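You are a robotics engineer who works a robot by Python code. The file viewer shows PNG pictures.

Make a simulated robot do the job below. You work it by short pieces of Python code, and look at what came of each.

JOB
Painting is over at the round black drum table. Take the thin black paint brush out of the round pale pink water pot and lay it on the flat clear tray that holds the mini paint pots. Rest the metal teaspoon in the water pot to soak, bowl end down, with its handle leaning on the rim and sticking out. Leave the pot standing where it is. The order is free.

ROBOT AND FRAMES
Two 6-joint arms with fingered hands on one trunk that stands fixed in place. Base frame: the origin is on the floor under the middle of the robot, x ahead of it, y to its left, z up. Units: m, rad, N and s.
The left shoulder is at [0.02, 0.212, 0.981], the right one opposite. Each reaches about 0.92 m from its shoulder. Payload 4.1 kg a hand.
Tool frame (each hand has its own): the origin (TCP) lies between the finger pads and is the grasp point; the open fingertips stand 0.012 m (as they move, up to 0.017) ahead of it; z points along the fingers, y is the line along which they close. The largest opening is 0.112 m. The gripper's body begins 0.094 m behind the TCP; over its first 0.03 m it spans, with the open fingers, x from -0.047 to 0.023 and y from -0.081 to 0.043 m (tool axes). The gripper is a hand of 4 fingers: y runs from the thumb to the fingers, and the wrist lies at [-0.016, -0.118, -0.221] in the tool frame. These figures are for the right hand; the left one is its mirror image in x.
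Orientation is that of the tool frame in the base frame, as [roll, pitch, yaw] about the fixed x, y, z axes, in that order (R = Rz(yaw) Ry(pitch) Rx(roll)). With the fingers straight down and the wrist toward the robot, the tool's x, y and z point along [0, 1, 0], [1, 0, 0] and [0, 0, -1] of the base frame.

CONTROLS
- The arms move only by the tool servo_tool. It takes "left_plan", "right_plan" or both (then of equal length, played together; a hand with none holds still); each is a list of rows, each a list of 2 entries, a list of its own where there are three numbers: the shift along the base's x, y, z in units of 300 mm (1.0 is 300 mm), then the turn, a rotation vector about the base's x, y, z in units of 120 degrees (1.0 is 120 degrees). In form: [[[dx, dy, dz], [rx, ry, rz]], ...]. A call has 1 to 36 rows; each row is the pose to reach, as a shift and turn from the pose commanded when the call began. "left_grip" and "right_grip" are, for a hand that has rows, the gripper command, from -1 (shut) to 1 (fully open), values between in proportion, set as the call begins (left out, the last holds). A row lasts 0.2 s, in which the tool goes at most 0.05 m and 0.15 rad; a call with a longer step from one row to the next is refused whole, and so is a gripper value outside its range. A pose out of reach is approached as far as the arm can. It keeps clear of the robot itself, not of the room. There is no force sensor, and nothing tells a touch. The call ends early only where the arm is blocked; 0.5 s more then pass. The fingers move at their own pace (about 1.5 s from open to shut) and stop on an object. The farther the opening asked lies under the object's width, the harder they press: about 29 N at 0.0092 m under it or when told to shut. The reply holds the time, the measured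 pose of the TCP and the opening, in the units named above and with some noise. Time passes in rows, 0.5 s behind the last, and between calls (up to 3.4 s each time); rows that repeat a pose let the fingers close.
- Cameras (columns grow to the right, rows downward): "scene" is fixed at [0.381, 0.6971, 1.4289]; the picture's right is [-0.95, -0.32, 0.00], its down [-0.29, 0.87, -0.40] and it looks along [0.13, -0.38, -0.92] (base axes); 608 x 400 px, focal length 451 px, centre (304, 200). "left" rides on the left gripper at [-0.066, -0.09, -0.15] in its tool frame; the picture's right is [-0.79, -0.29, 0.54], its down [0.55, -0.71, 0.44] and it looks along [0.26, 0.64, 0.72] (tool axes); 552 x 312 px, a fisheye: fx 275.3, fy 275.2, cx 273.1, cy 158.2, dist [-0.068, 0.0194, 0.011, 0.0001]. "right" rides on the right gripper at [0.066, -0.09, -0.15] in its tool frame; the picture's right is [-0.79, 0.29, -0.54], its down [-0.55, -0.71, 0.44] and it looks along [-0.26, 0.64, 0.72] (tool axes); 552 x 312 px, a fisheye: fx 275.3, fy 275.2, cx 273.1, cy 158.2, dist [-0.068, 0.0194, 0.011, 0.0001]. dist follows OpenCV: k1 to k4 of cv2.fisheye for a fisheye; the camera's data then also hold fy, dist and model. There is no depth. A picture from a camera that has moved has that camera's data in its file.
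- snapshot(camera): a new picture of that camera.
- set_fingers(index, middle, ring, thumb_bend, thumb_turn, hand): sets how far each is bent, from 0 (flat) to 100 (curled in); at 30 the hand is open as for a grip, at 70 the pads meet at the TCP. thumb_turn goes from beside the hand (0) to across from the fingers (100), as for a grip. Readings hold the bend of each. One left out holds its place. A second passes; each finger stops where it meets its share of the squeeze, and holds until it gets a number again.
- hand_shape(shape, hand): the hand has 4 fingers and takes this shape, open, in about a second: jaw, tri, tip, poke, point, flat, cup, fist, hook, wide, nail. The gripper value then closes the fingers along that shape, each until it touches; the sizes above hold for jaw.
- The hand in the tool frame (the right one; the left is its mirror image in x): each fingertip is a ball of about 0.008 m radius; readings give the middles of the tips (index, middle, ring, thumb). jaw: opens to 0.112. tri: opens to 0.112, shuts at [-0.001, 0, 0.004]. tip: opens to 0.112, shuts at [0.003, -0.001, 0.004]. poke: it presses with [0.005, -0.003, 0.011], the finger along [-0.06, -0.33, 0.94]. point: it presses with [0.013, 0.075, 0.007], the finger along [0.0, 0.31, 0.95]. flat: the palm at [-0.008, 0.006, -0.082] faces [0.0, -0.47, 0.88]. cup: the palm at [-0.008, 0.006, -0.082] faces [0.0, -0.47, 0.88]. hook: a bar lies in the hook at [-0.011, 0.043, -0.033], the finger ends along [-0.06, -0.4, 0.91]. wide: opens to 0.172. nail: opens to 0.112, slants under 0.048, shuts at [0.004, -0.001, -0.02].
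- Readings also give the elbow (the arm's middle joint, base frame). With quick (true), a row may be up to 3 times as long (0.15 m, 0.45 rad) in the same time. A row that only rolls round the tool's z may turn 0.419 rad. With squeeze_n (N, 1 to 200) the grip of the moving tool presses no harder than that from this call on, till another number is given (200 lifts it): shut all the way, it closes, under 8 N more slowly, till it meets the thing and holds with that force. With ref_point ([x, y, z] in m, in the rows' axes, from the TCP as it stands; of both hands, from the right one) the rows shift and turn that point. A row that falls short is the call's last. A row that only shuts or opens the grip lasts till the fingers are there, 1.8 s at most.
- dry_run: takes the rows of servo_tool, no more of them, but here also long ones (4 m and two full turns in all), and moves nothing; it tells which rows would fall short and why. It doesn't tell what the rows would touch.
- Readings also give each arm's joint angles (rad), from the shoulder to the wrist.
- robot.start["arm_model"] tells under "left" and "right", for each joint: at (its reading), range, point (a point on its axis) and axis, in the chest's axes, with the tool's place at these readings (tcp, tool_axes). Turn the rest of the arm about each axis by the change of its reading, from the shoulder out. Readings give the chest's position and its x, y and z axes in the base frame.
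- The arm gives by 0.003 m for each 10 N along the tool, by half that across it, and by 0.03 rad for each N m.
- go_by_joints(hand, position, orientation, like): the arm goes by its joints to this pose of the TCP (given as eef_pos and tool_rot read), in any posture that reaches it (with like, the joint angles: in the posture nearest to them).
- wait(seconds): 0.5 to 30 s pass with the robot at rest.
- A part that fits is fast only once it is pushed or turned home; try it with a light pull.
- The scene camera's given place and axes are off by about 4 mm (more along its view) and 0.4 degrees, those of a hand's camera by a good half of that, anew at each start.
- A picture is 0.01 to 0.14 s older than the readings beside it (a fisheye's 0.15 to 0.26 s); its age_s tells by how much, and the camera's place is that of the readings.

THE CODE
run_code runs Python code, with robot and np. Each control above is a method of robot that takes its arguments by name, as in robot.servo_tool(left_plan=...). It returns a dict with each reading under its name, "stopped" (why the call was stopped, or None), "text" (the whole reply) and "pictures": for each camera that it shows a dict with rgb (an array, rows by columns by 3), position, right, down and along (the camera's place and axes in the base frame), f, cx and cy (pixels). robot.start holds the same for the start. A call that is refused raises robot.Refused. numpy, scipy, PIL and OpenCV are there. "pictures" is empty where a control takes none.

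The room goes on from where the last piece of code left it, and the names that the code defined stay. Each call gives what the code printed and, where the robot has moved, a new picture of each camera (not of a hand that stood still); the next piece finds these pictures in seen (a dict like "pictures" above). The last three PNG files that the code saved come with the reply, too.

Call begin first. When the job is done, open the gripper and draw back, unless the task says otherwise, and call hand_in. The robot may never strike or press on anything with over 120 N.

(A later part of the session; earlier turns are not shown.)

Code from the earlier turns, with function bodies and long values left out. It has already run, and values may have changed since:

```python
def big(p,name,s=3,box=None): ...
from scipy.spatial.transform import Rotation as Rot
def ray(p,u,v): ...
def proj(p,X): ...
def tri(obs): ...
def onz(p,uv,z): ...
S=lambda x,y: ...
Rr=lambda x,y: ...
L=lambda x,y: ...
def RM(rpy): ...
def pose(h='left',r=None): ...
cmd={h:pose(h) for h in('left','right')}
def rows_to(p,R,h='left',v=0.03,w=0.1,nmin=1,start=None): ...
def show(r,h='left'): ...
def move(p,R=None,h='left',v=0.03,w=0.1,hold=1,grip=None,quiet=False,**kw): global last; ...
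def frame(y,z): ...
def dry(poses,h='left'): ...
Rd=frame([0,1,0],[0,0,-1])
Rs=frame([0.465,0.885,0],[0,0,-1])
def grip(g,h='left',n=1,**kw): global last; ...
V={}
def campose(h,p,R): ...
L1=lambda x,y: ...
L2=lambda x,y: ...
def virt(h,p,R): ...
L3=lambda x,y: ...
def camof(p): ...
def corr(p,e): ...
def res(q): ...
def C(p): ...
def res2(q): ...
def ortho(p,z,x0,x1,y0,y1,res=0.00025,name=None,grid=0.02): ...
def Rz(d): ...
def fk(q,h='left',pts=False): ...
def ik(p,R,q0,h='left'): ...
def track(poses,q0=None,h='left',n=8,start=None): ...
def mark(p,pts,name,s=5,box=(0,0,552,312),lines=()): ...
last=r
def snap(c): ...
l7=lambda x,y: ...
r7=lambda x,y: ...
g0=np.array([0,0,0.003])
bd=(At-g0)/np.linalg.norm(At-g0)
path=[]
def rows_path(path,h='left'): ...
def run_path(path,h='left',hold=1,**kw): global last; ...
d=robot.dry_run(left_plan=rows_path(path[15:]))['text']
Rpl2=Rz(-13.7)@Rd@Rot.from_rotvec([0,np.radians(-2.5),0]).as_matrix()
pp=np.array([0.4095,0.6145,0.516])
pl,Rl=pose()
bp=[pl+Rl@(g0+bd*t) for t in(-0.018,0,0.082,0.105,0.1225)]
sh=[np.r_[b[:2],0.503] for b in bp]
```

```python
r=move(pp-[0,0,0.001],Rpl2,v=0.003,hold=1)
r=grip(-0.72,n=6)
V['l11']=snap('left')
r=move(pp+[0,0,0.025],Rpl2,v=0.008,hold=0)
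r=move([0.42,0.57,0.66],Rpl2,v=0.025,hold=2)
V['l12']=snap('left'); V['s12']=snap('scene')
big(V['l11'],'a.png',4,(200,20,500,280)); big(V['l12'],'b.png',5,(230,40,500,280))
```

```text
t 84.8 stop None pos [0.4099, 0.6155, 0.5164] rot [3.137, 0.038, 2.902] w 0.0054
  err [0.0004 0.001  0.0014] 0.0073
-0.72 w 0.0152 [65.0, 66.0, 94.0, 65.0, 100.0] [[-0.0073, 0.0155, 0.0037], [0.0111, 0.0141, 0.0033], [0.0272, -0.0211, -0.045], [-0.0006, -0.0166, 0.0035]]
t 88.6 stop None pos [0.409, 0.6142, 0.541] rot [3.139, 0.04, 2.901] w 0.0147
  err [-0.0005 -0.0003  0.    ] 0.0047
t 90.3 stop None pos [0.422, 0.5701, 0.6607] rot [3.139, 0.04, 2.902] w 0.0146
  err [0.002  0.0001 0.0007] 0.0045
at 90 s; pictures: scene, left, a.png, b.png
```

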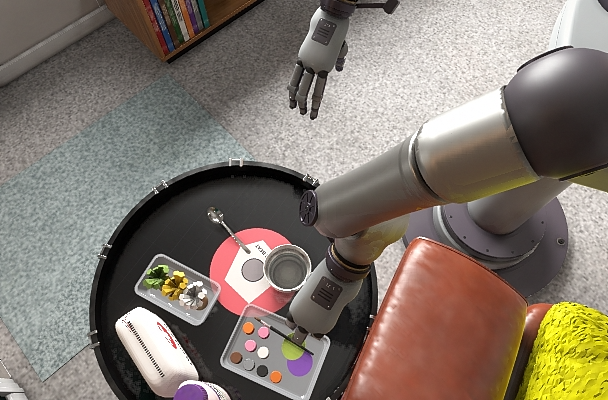

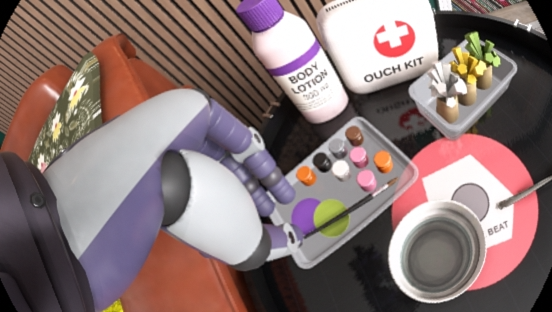

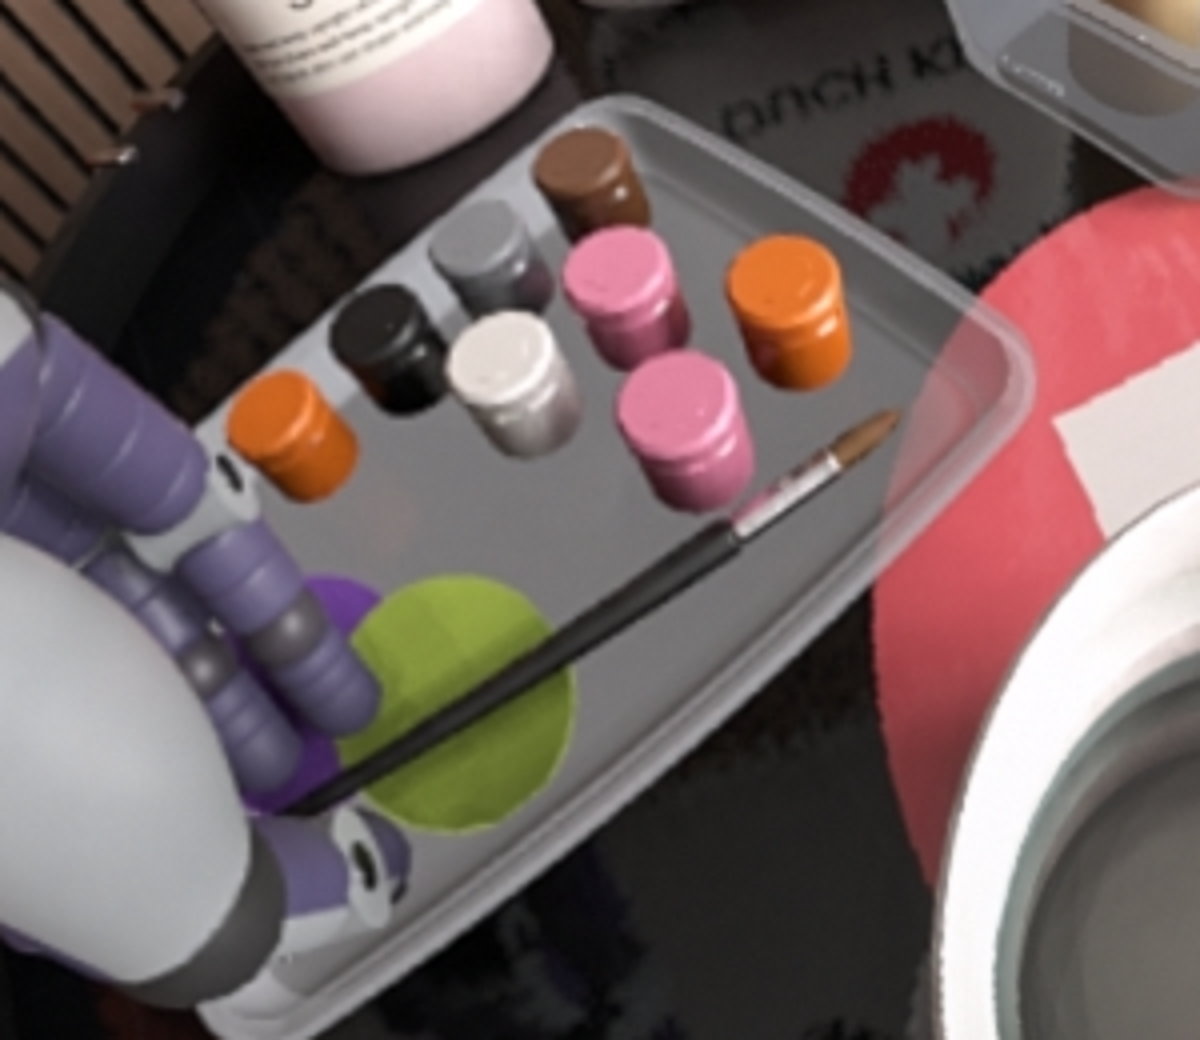

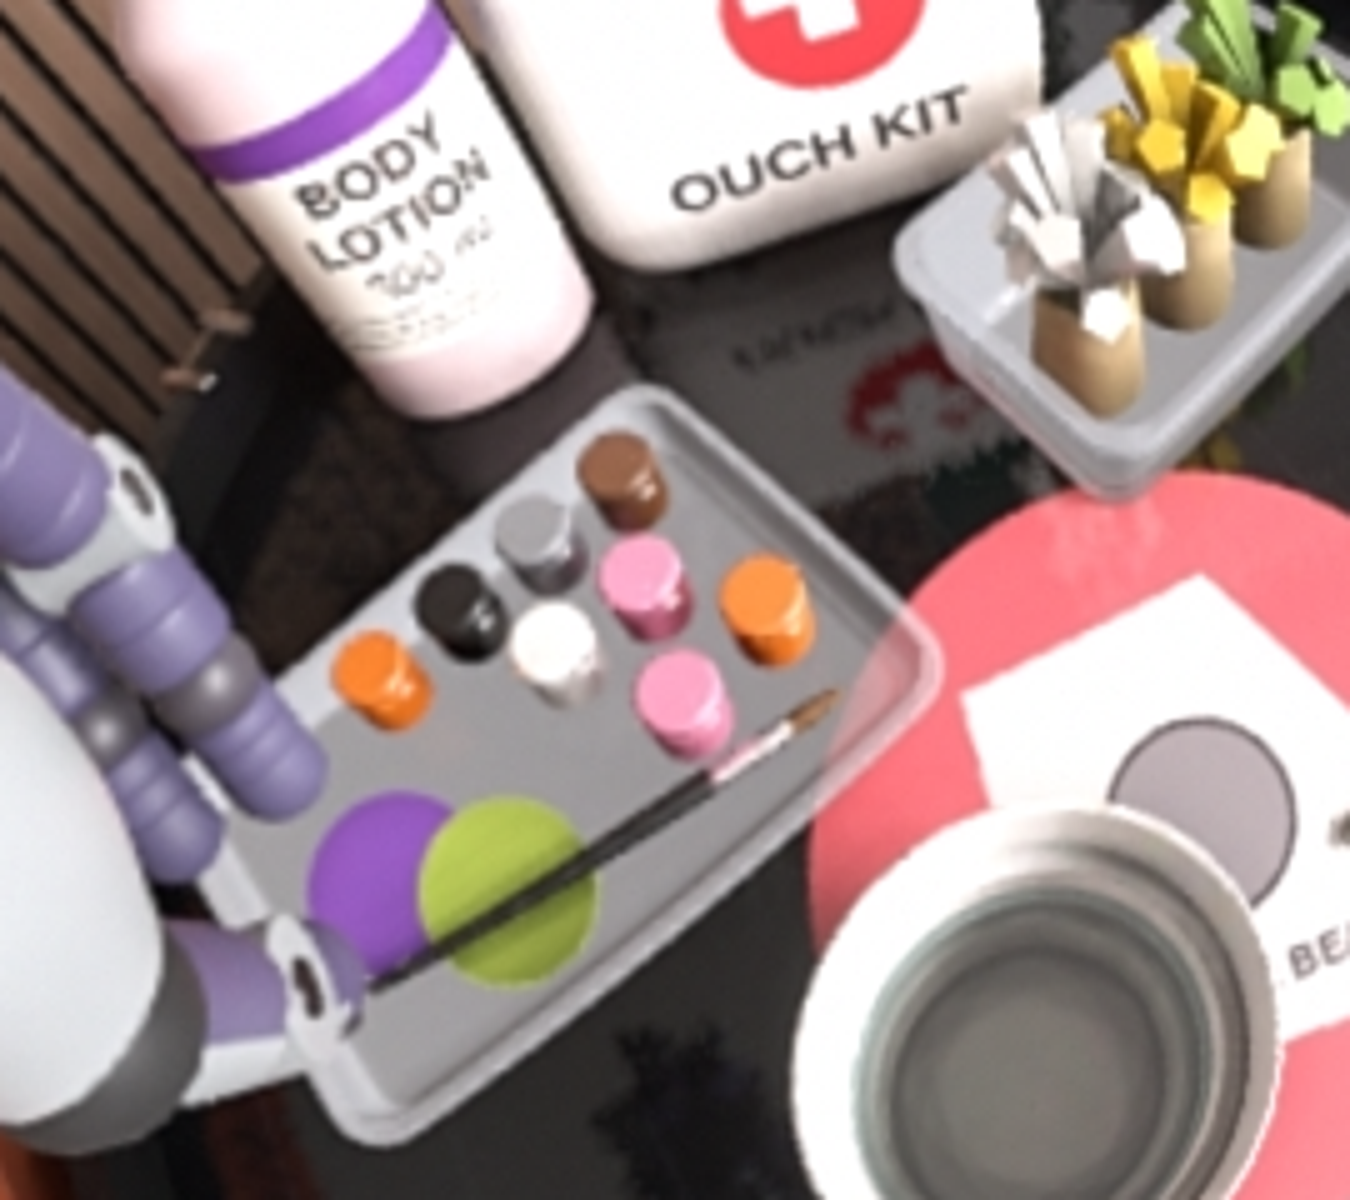

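```python
r=move([0.50,0.50,0.68],Rs,v=0.03,hold=0)
r=robot.hand_shape(shape='nail',hand='left'); last=r
r=grip(-0.64,n=6)
r=move([0.59,0.455,0.60],Rs,v=0.025,hold=3)
V['l13']=snap('left')
r=move([0.612,0.457,0.53],Rs,v=0.015,hold=3)
V['l14']=snap('left'); V['r14']=snap('right'); V['s14']=snap('scene')
print(last['left_joint angles'])
big(V['l14'],'a.png',5,(230,70,500,312))
ortho(C(V['l14']),0.503,0.54,0.74,0.38,0.52,res=0.0002,name='b.png')
ortho(C(V['s12']),0.503,0.54,0.74,0.38,0.52,res=0.0002,name='c.png');
```

```text
t 93.6 stop None pos [0.4995, 0.5001, 0.6821] rot [3.137, 0.0, 2.657] w 0.0146
  err [-0.0005  0.0001  0.0021] 0.0047
-0.64 w 0.021 [74.0, 91.0, 94.0, 50.0, 100.0] [[-0.0084, 0.0166, -0.02], [0.0111, -0.016, -0.0351], [0.0271, -0.0219, -0.0448], [-0.0008, -0.019, -0.0212]]
t 99.4 stop None pos [0.5913, 0.4562, 0.5995] rot [3.139, 0.001, 2.657] w 0.021
  err [ 0.0013  0.0012 -0.0005] 0.0029
t 101.2 stop None pos [0.6126, 0.4563, 0.5305] rot [3.139, 0.001, 2.657] w 0.021
  err [ 0.0006 -0.0007  0.0005] 0.0029
[0.405, 1.367, 0.0, 0.925, 1.662, -0.648, -1.335]
at 101 s; pictures: scene, left, a.png, b.png, c.png
```

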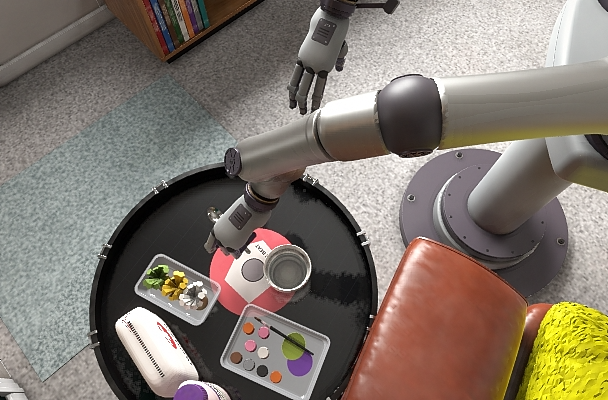

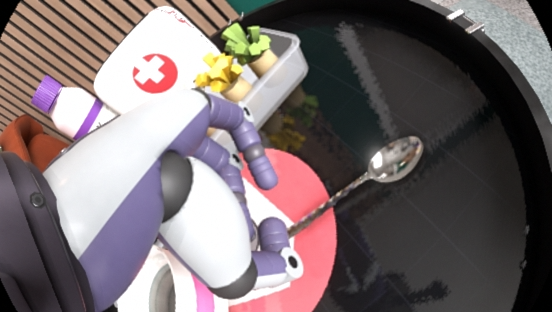

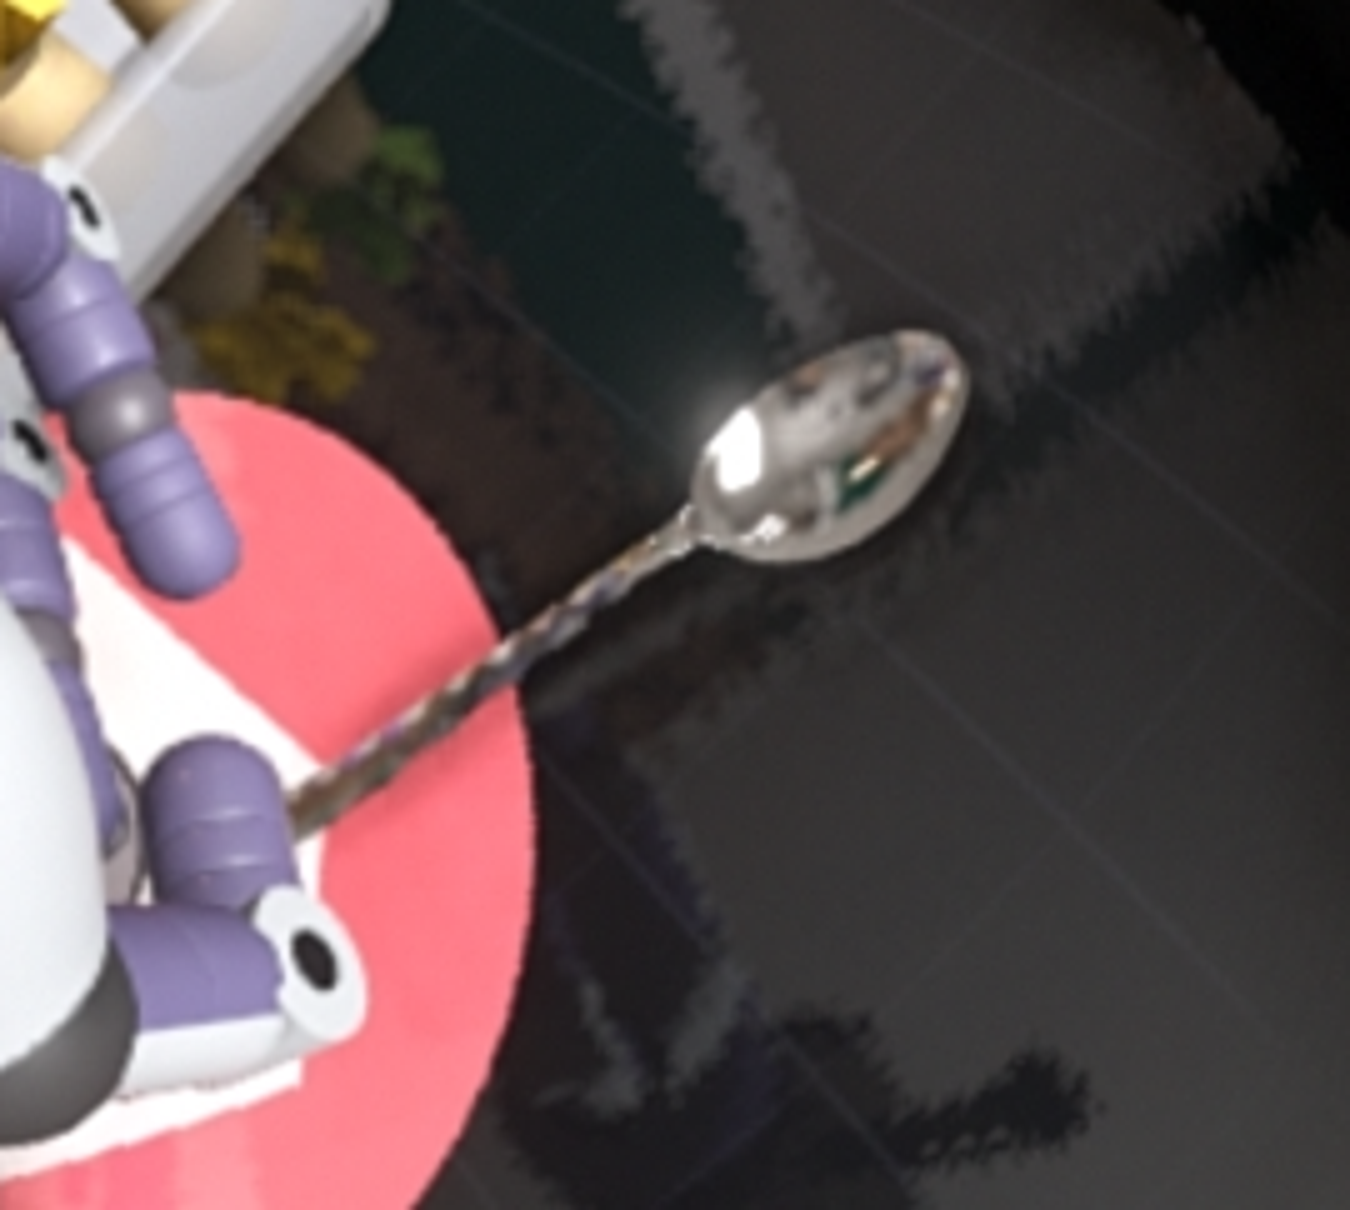

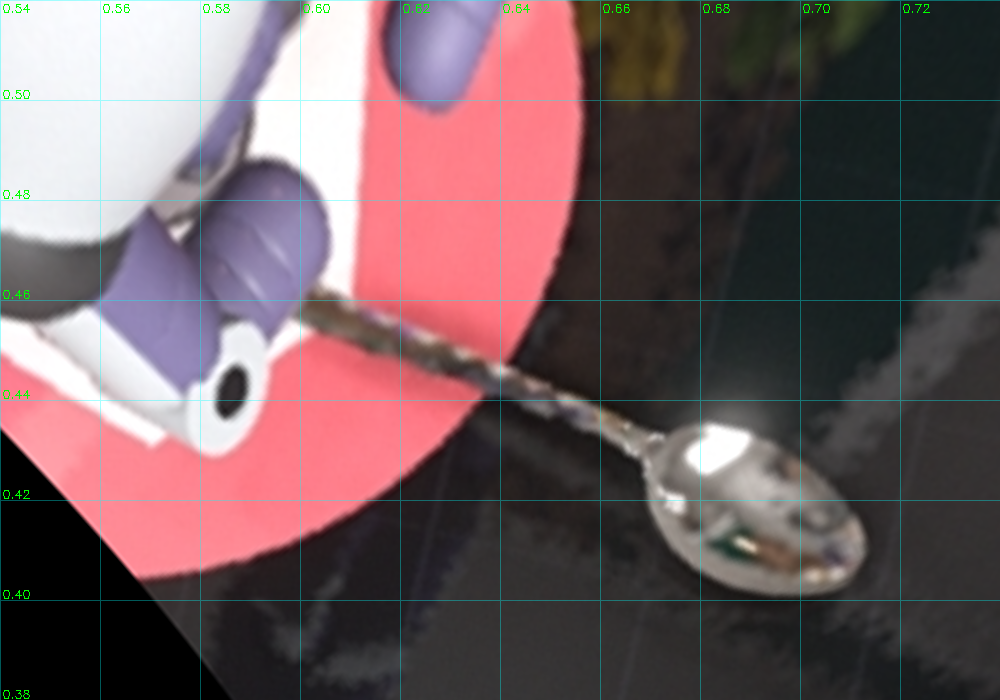

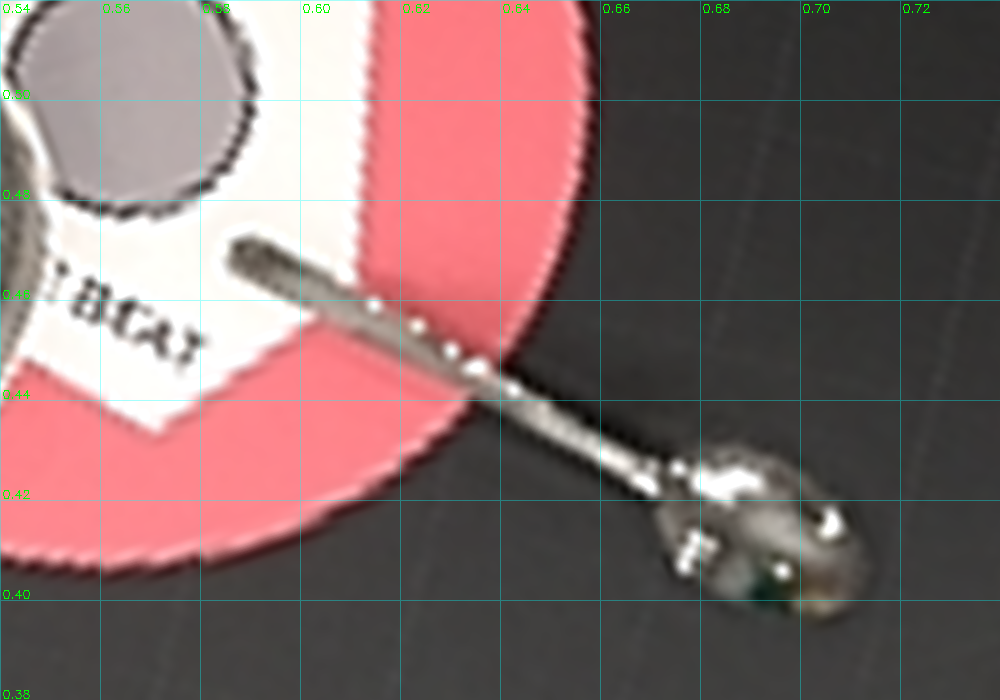

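```python
ps=np.array([0.6115,0.4575,0.0])
r=move(ps+[0,0,0.497],Rs,v=0.008,hold=2)
for z in(0.493,0.491,0.4895,0.488,0.4865,0.485):
    r=move(ps+[0,0,z],Rs,hold=2,quiet=True)
    pl,Rl=pose(); e=pl[2]-z
    print(z,pl,round(e,4),r['left_tool_rot'],r['left_fingertips'][0],r['left_fingertips'][3],r['left_grip_width'])
    if e>0.0013: break
V['l15']=snap('left'); V['r15']=snap('right')
big(V['l15'],'a.png',6,(220,90,460,312)); big(V['r15'],'b.png',8,(210,40,350,160))
```

```text
t 104.8 stop None pos [0.6107, 0.4575, 0.497] rot [3.139, 0.001, 2.657] w 0.021
  err [-0.0008  0.      0.    ] 0.0029
0.493 [0.6111 0.4583 0.4928] -0.0002 [3.139, 0.001, 2.657] [-0.0084, 0.0166, -0.02] [-0.0008, -0.019, -0.0212] 0.021
0.491 [0.6116 0.4578 0.4908] -0.0002 [3.139, 0.001, 2.657] [-0.0084, 0.0166, -0.02] [-0.0008, -0.019, -0.0212] 0.021
0.4895 [0.6112 0.4574 0.4891] -0.0004 [3.139, 0.001, 2.657] [-0.0084, 0.0166, -0.02] [-0.0008, -0.019, -0.0212] 0.021
0.488 [0.6114 0.4577 0.4887] 0.0007 [3.139, 0.001, 2.659] [-0.0084, 0.0166, -0.02] [-0.0008, -0.019, -0.0212] 0.0203
0.4865 [0.613  0.4574 0.4876] 0.0011 [3.137, 0.002, 2.659] [-0.0084, 0.0156, -0.0202] [-0.0008, -0.019, -0.0212] 0.0202
0.485 [0.6129 0.4569 0.4878] 0.0028 [3.135, 0.004, 2.659] [-0.0071, 0.0168, -0.0191] [-0.0011, -0.018, -0.0216] 0.0198
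at 110 s; pictures: scene, left, a.png, b.png
```

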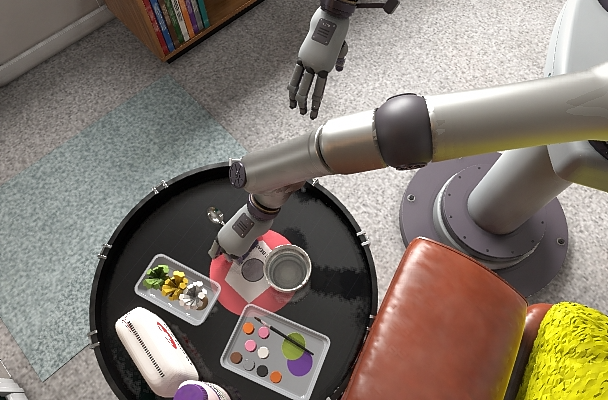

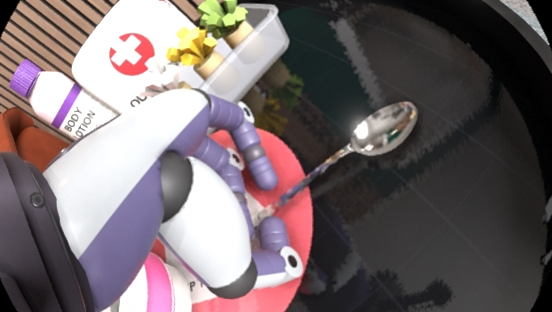

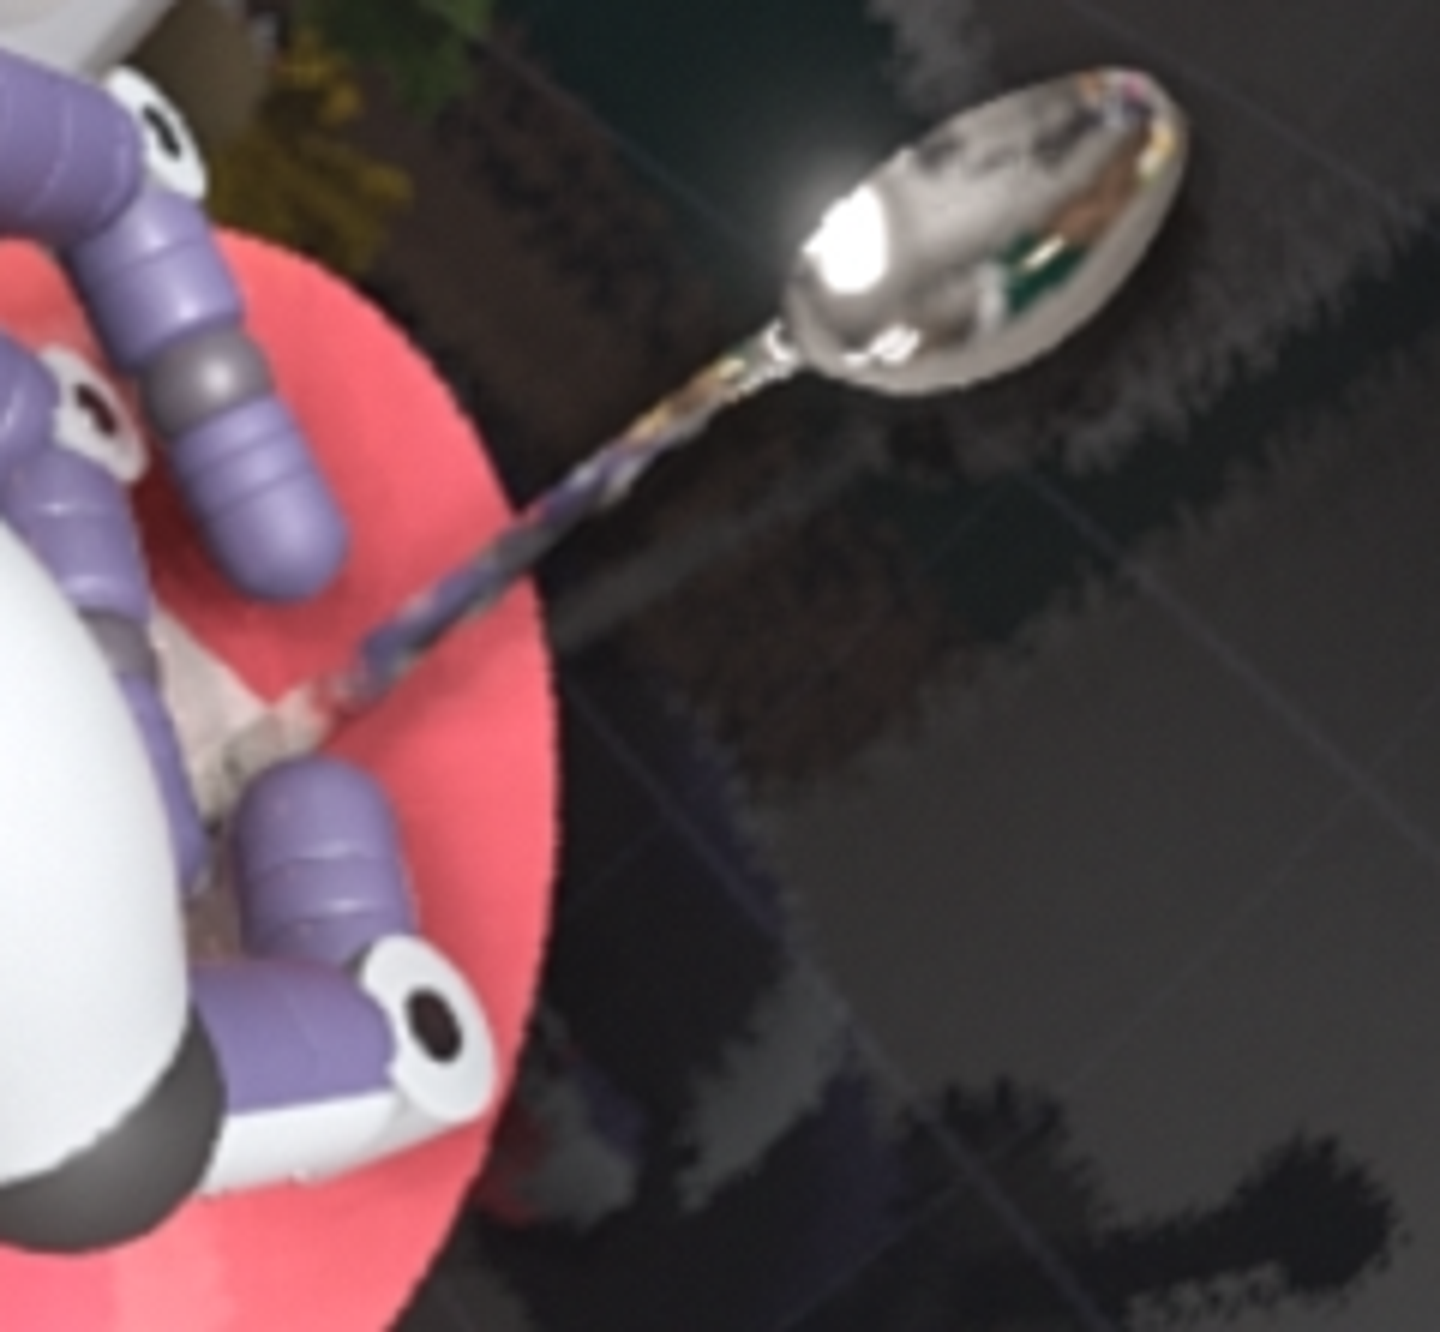

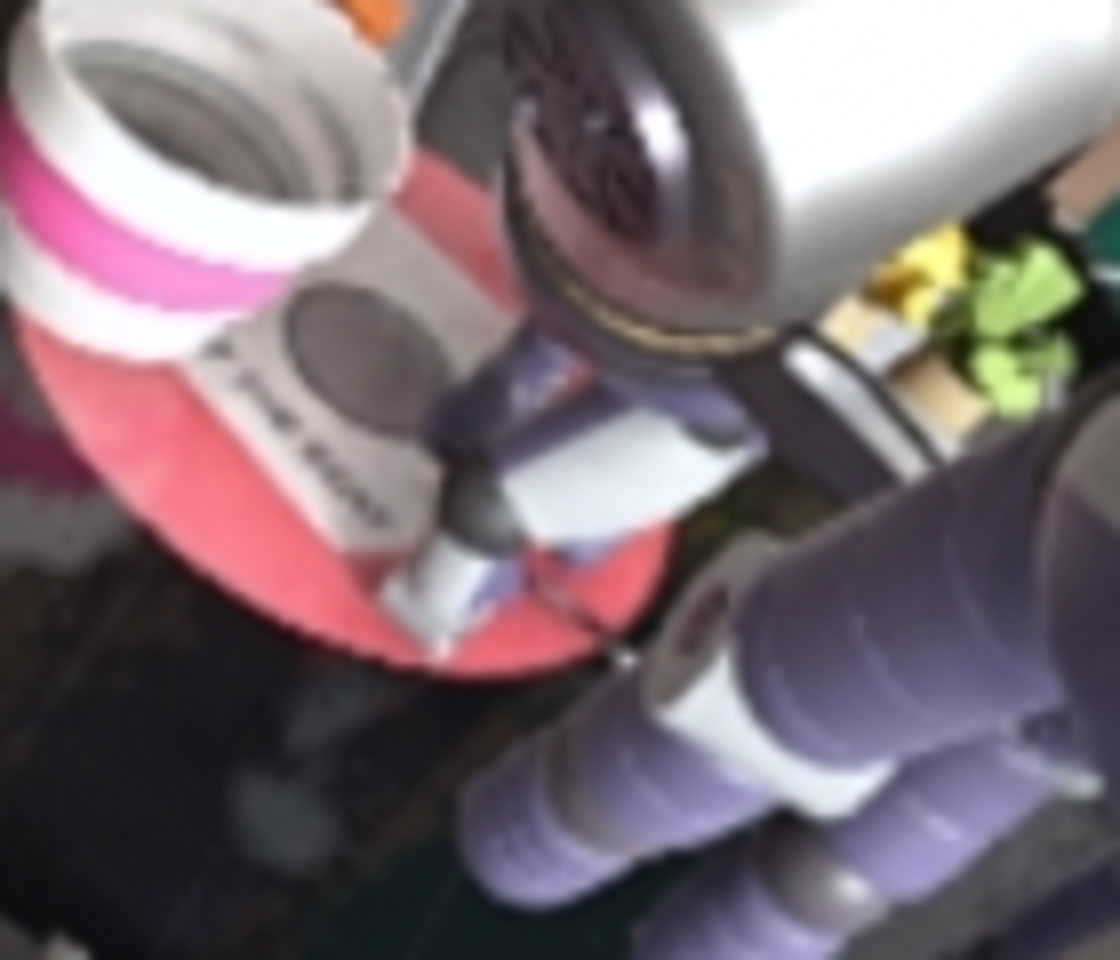

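```python
r=move(ps+[0,0,0.4872],Rs,hold=1)
r=grip(-1,squeeze_n=5)
r=grip(-1,n=4)
show(last)
V['l16']=snap('left')
big(V['l16'],'a.png',6,(220,90,460,312))
```

```text
t 112.8 stop None pos [0.6126, 0.4566, 0.4898] rot [3.135, 0.004, 2.659] w 0.0209
  err [ 0.0011 -0.0009  0.0026] 0.0078
-1 w 0.0031 [78.0, 95.0, 97.0, 100.0, 100.0] [[-0.0067, 0.007, -0.0201], [0.0107, -0.0185, -0.0422], [0.0278, -0.0235, -0.0523], [-0.0005, -0.0123, -0.0212]]
-1 w 0.0026 [78.0, 100.0, 100.0, 100.0, 100.0] [[-0.0067, 0.007, -0.0201], [0.0112, -0.0201, -0.0515], [0.0266, -0.024, -0.0613], [-0.0014, -0.0108, -0.0218]]
t 115.3 stop None pos [0.6109, 0.4563, 0.4869] rot [3.139, 0.002, 2.659] w 0.0026
at 115 s; pictures: scene, left, a.png
```

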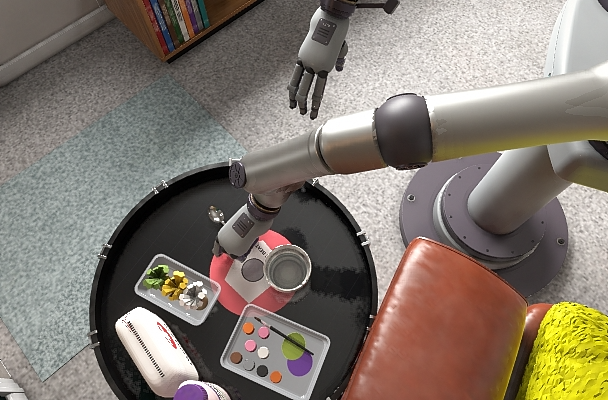

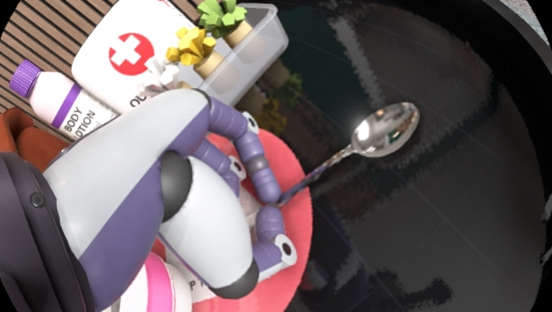

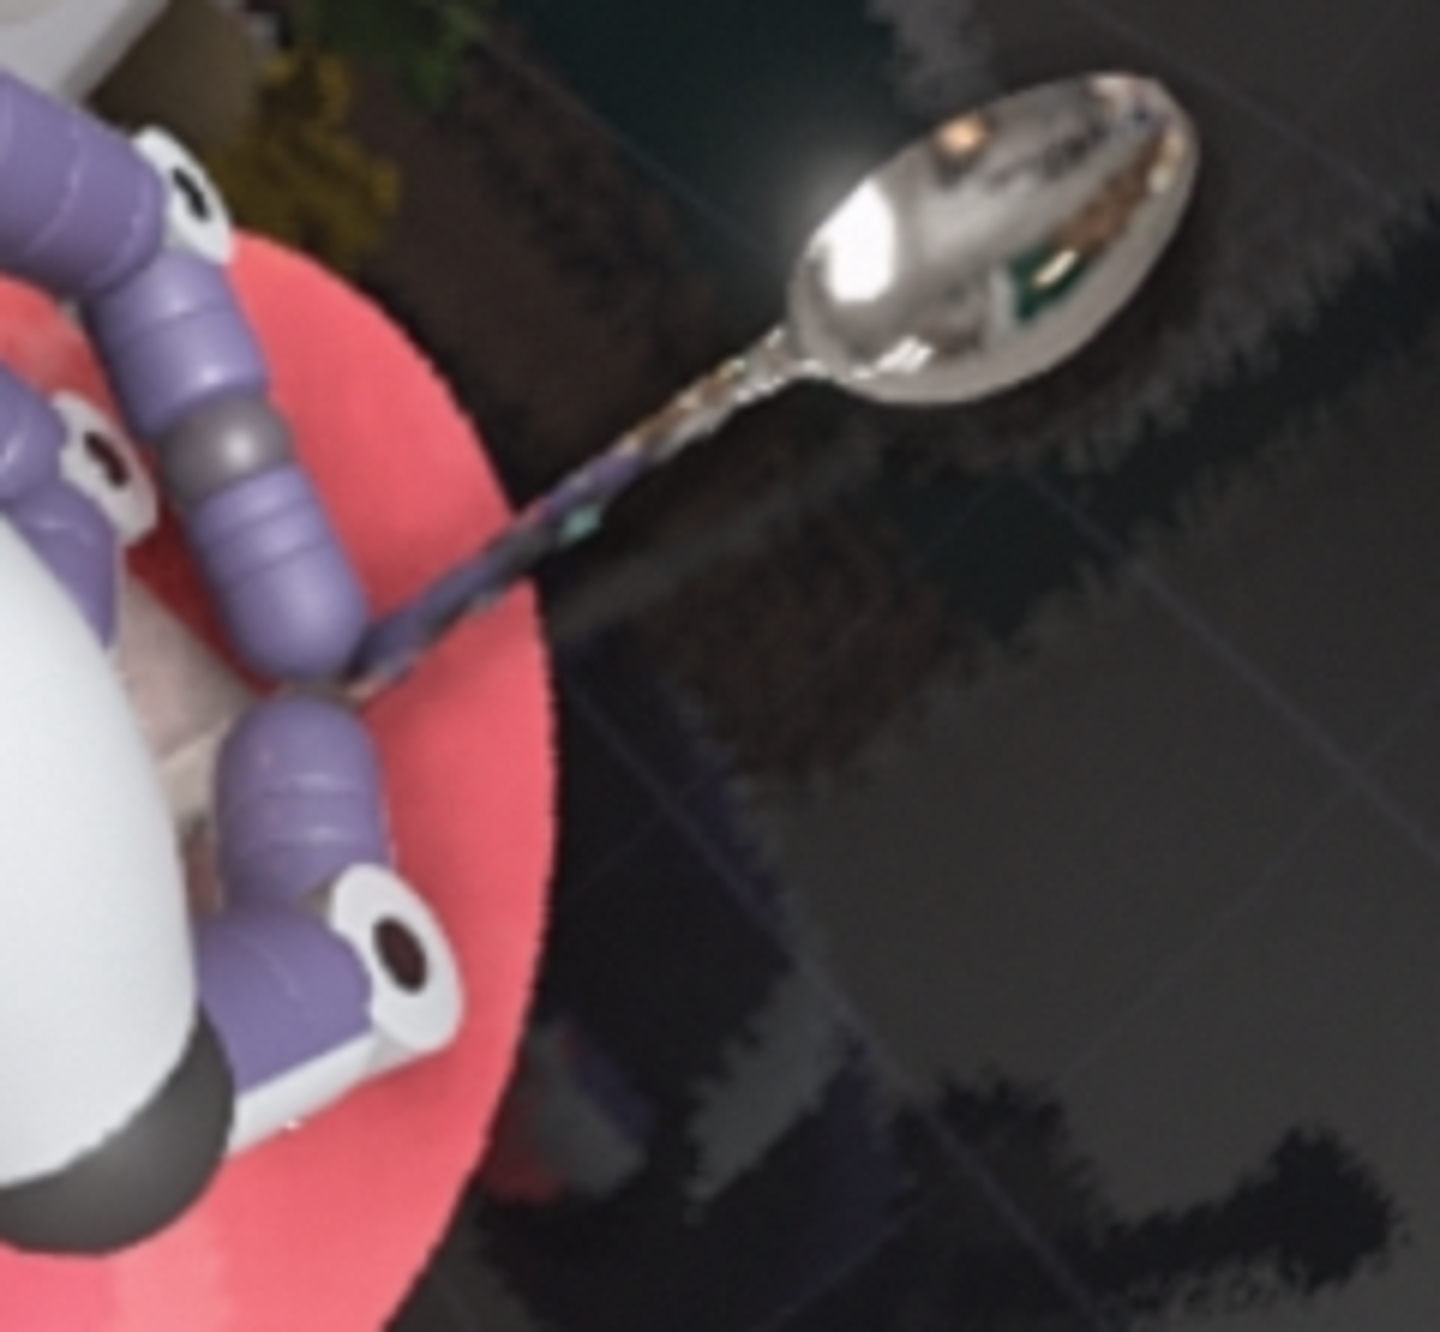

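```python
r=move(ps+[0,0,0.50],Rs,v=0.005,hold=2)
print(r['left_fingertips'])
V['l17']=snap('left')
big(V['l17'],'a.png',6,(220,90,460,312))
```

```text
t 118.5 stop None pos [0.6107, 0.4568, 0.501] rot [3.139, 0.001, 2.659] w 0.0003
  err [-0.0008 -0.0007  0.001 ] 0.003
[[-0.0066, 0.0055, -0.0202], [0.0112, -0.0201, -0.0515], [0.0277, -0.0245, -0.0616], [-0.0014, -0.0108, -0.0218]]
at 119 s; pictures: scene, left, a.png
```

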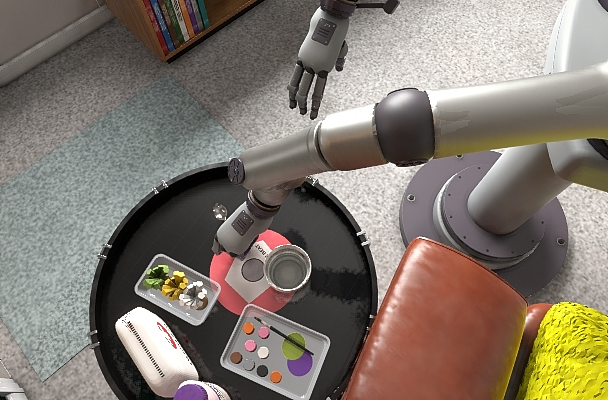

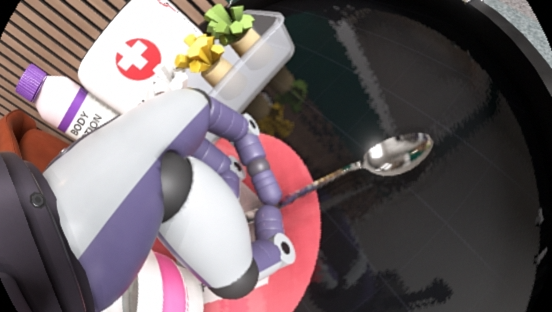

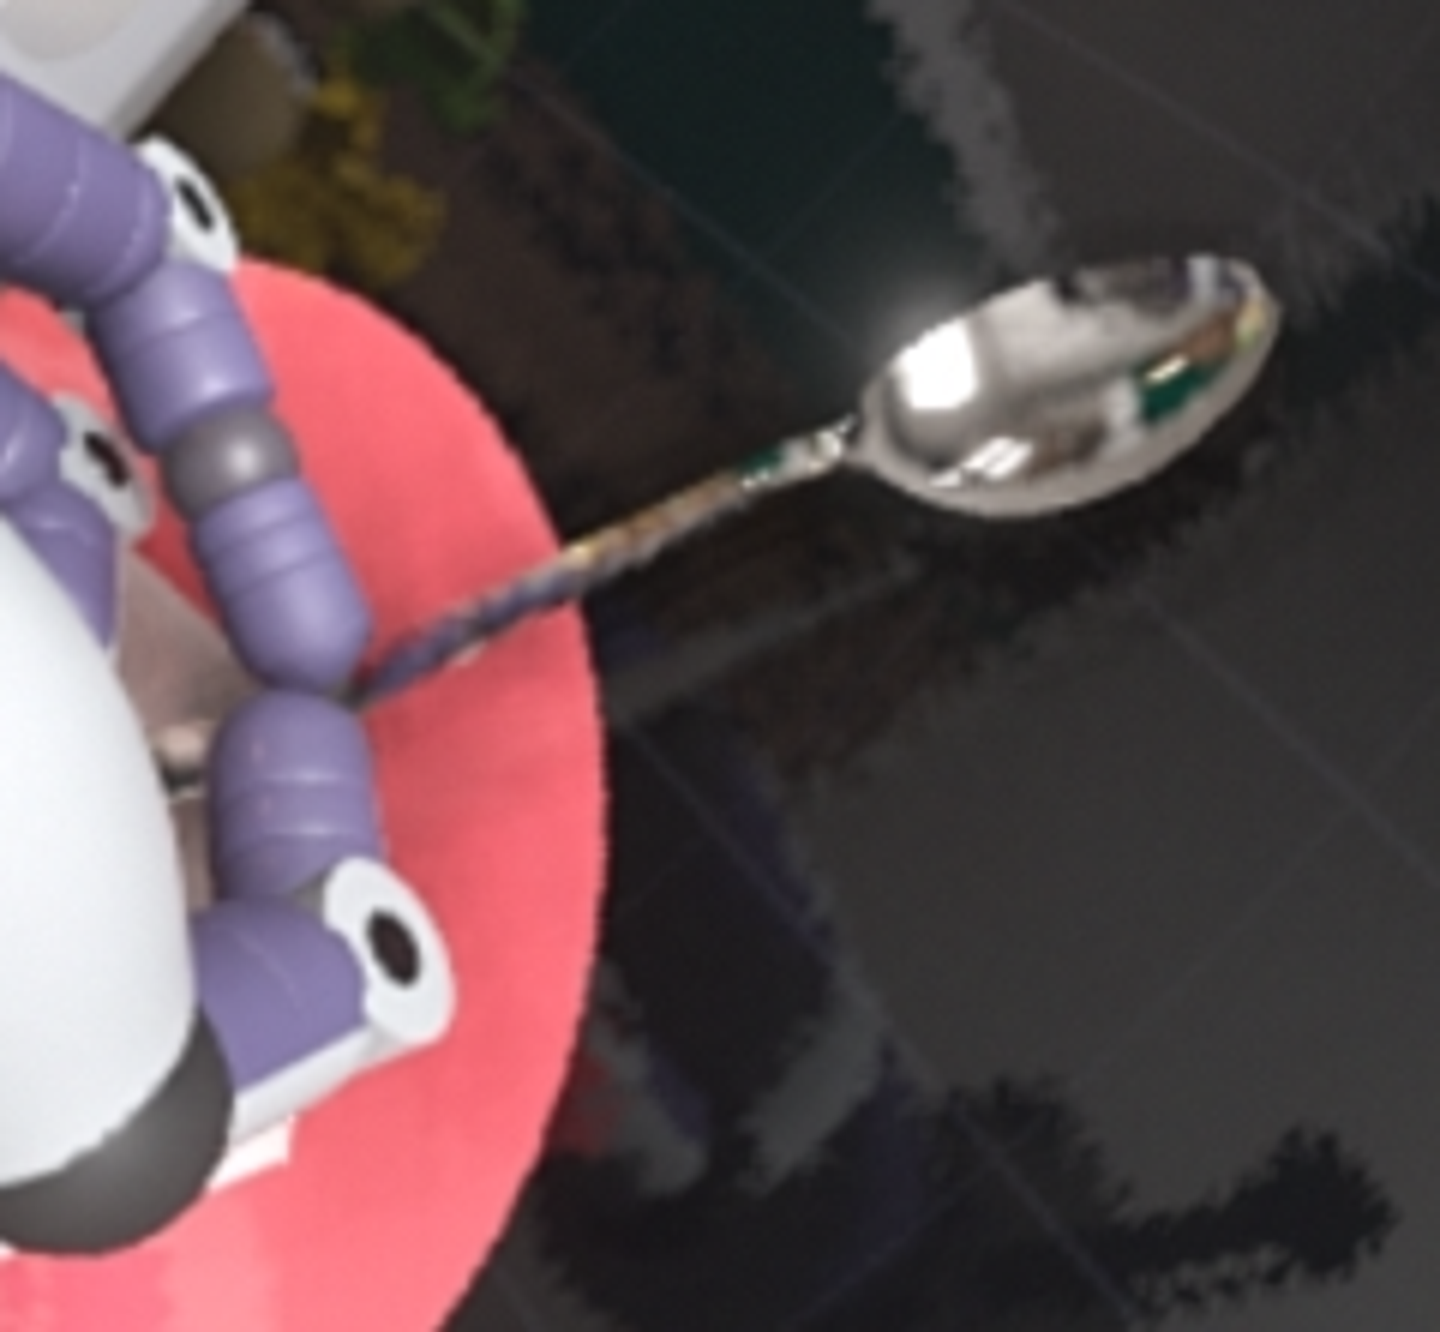

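```python
r=move(ps+[0,0,0.512],Rs,v=0.004,hold=2)
print(r['left_fingertips'])
V['l18']=snap('left'); V['r18']=snap('right'); V['s18']=snap('scene')
big(V['l18'],'a.png',6,(220,90,460,312)); big(V['r18'],'b.png',8,(210,40,350,160)); big(V['s18'],'c.png',8,(180,180,300,290))
```

```text
t 121.8 stop None pos [0.6098, 0.4564, 0.5138] rot [3.139, 0.001, 2.657] w 0.0
  err [-0.0017 -0.0011  0.0018] 0.0029
[[-0.0067, 0.004, -0.0199], [0.0112, -0.0201, -0.0515], [0.0277, -0.0245, -0.0616], [-0.001, -0.0095, -0.0213]]
at 122 s; pictures: scene, left, a.png, b.png, c.png
```

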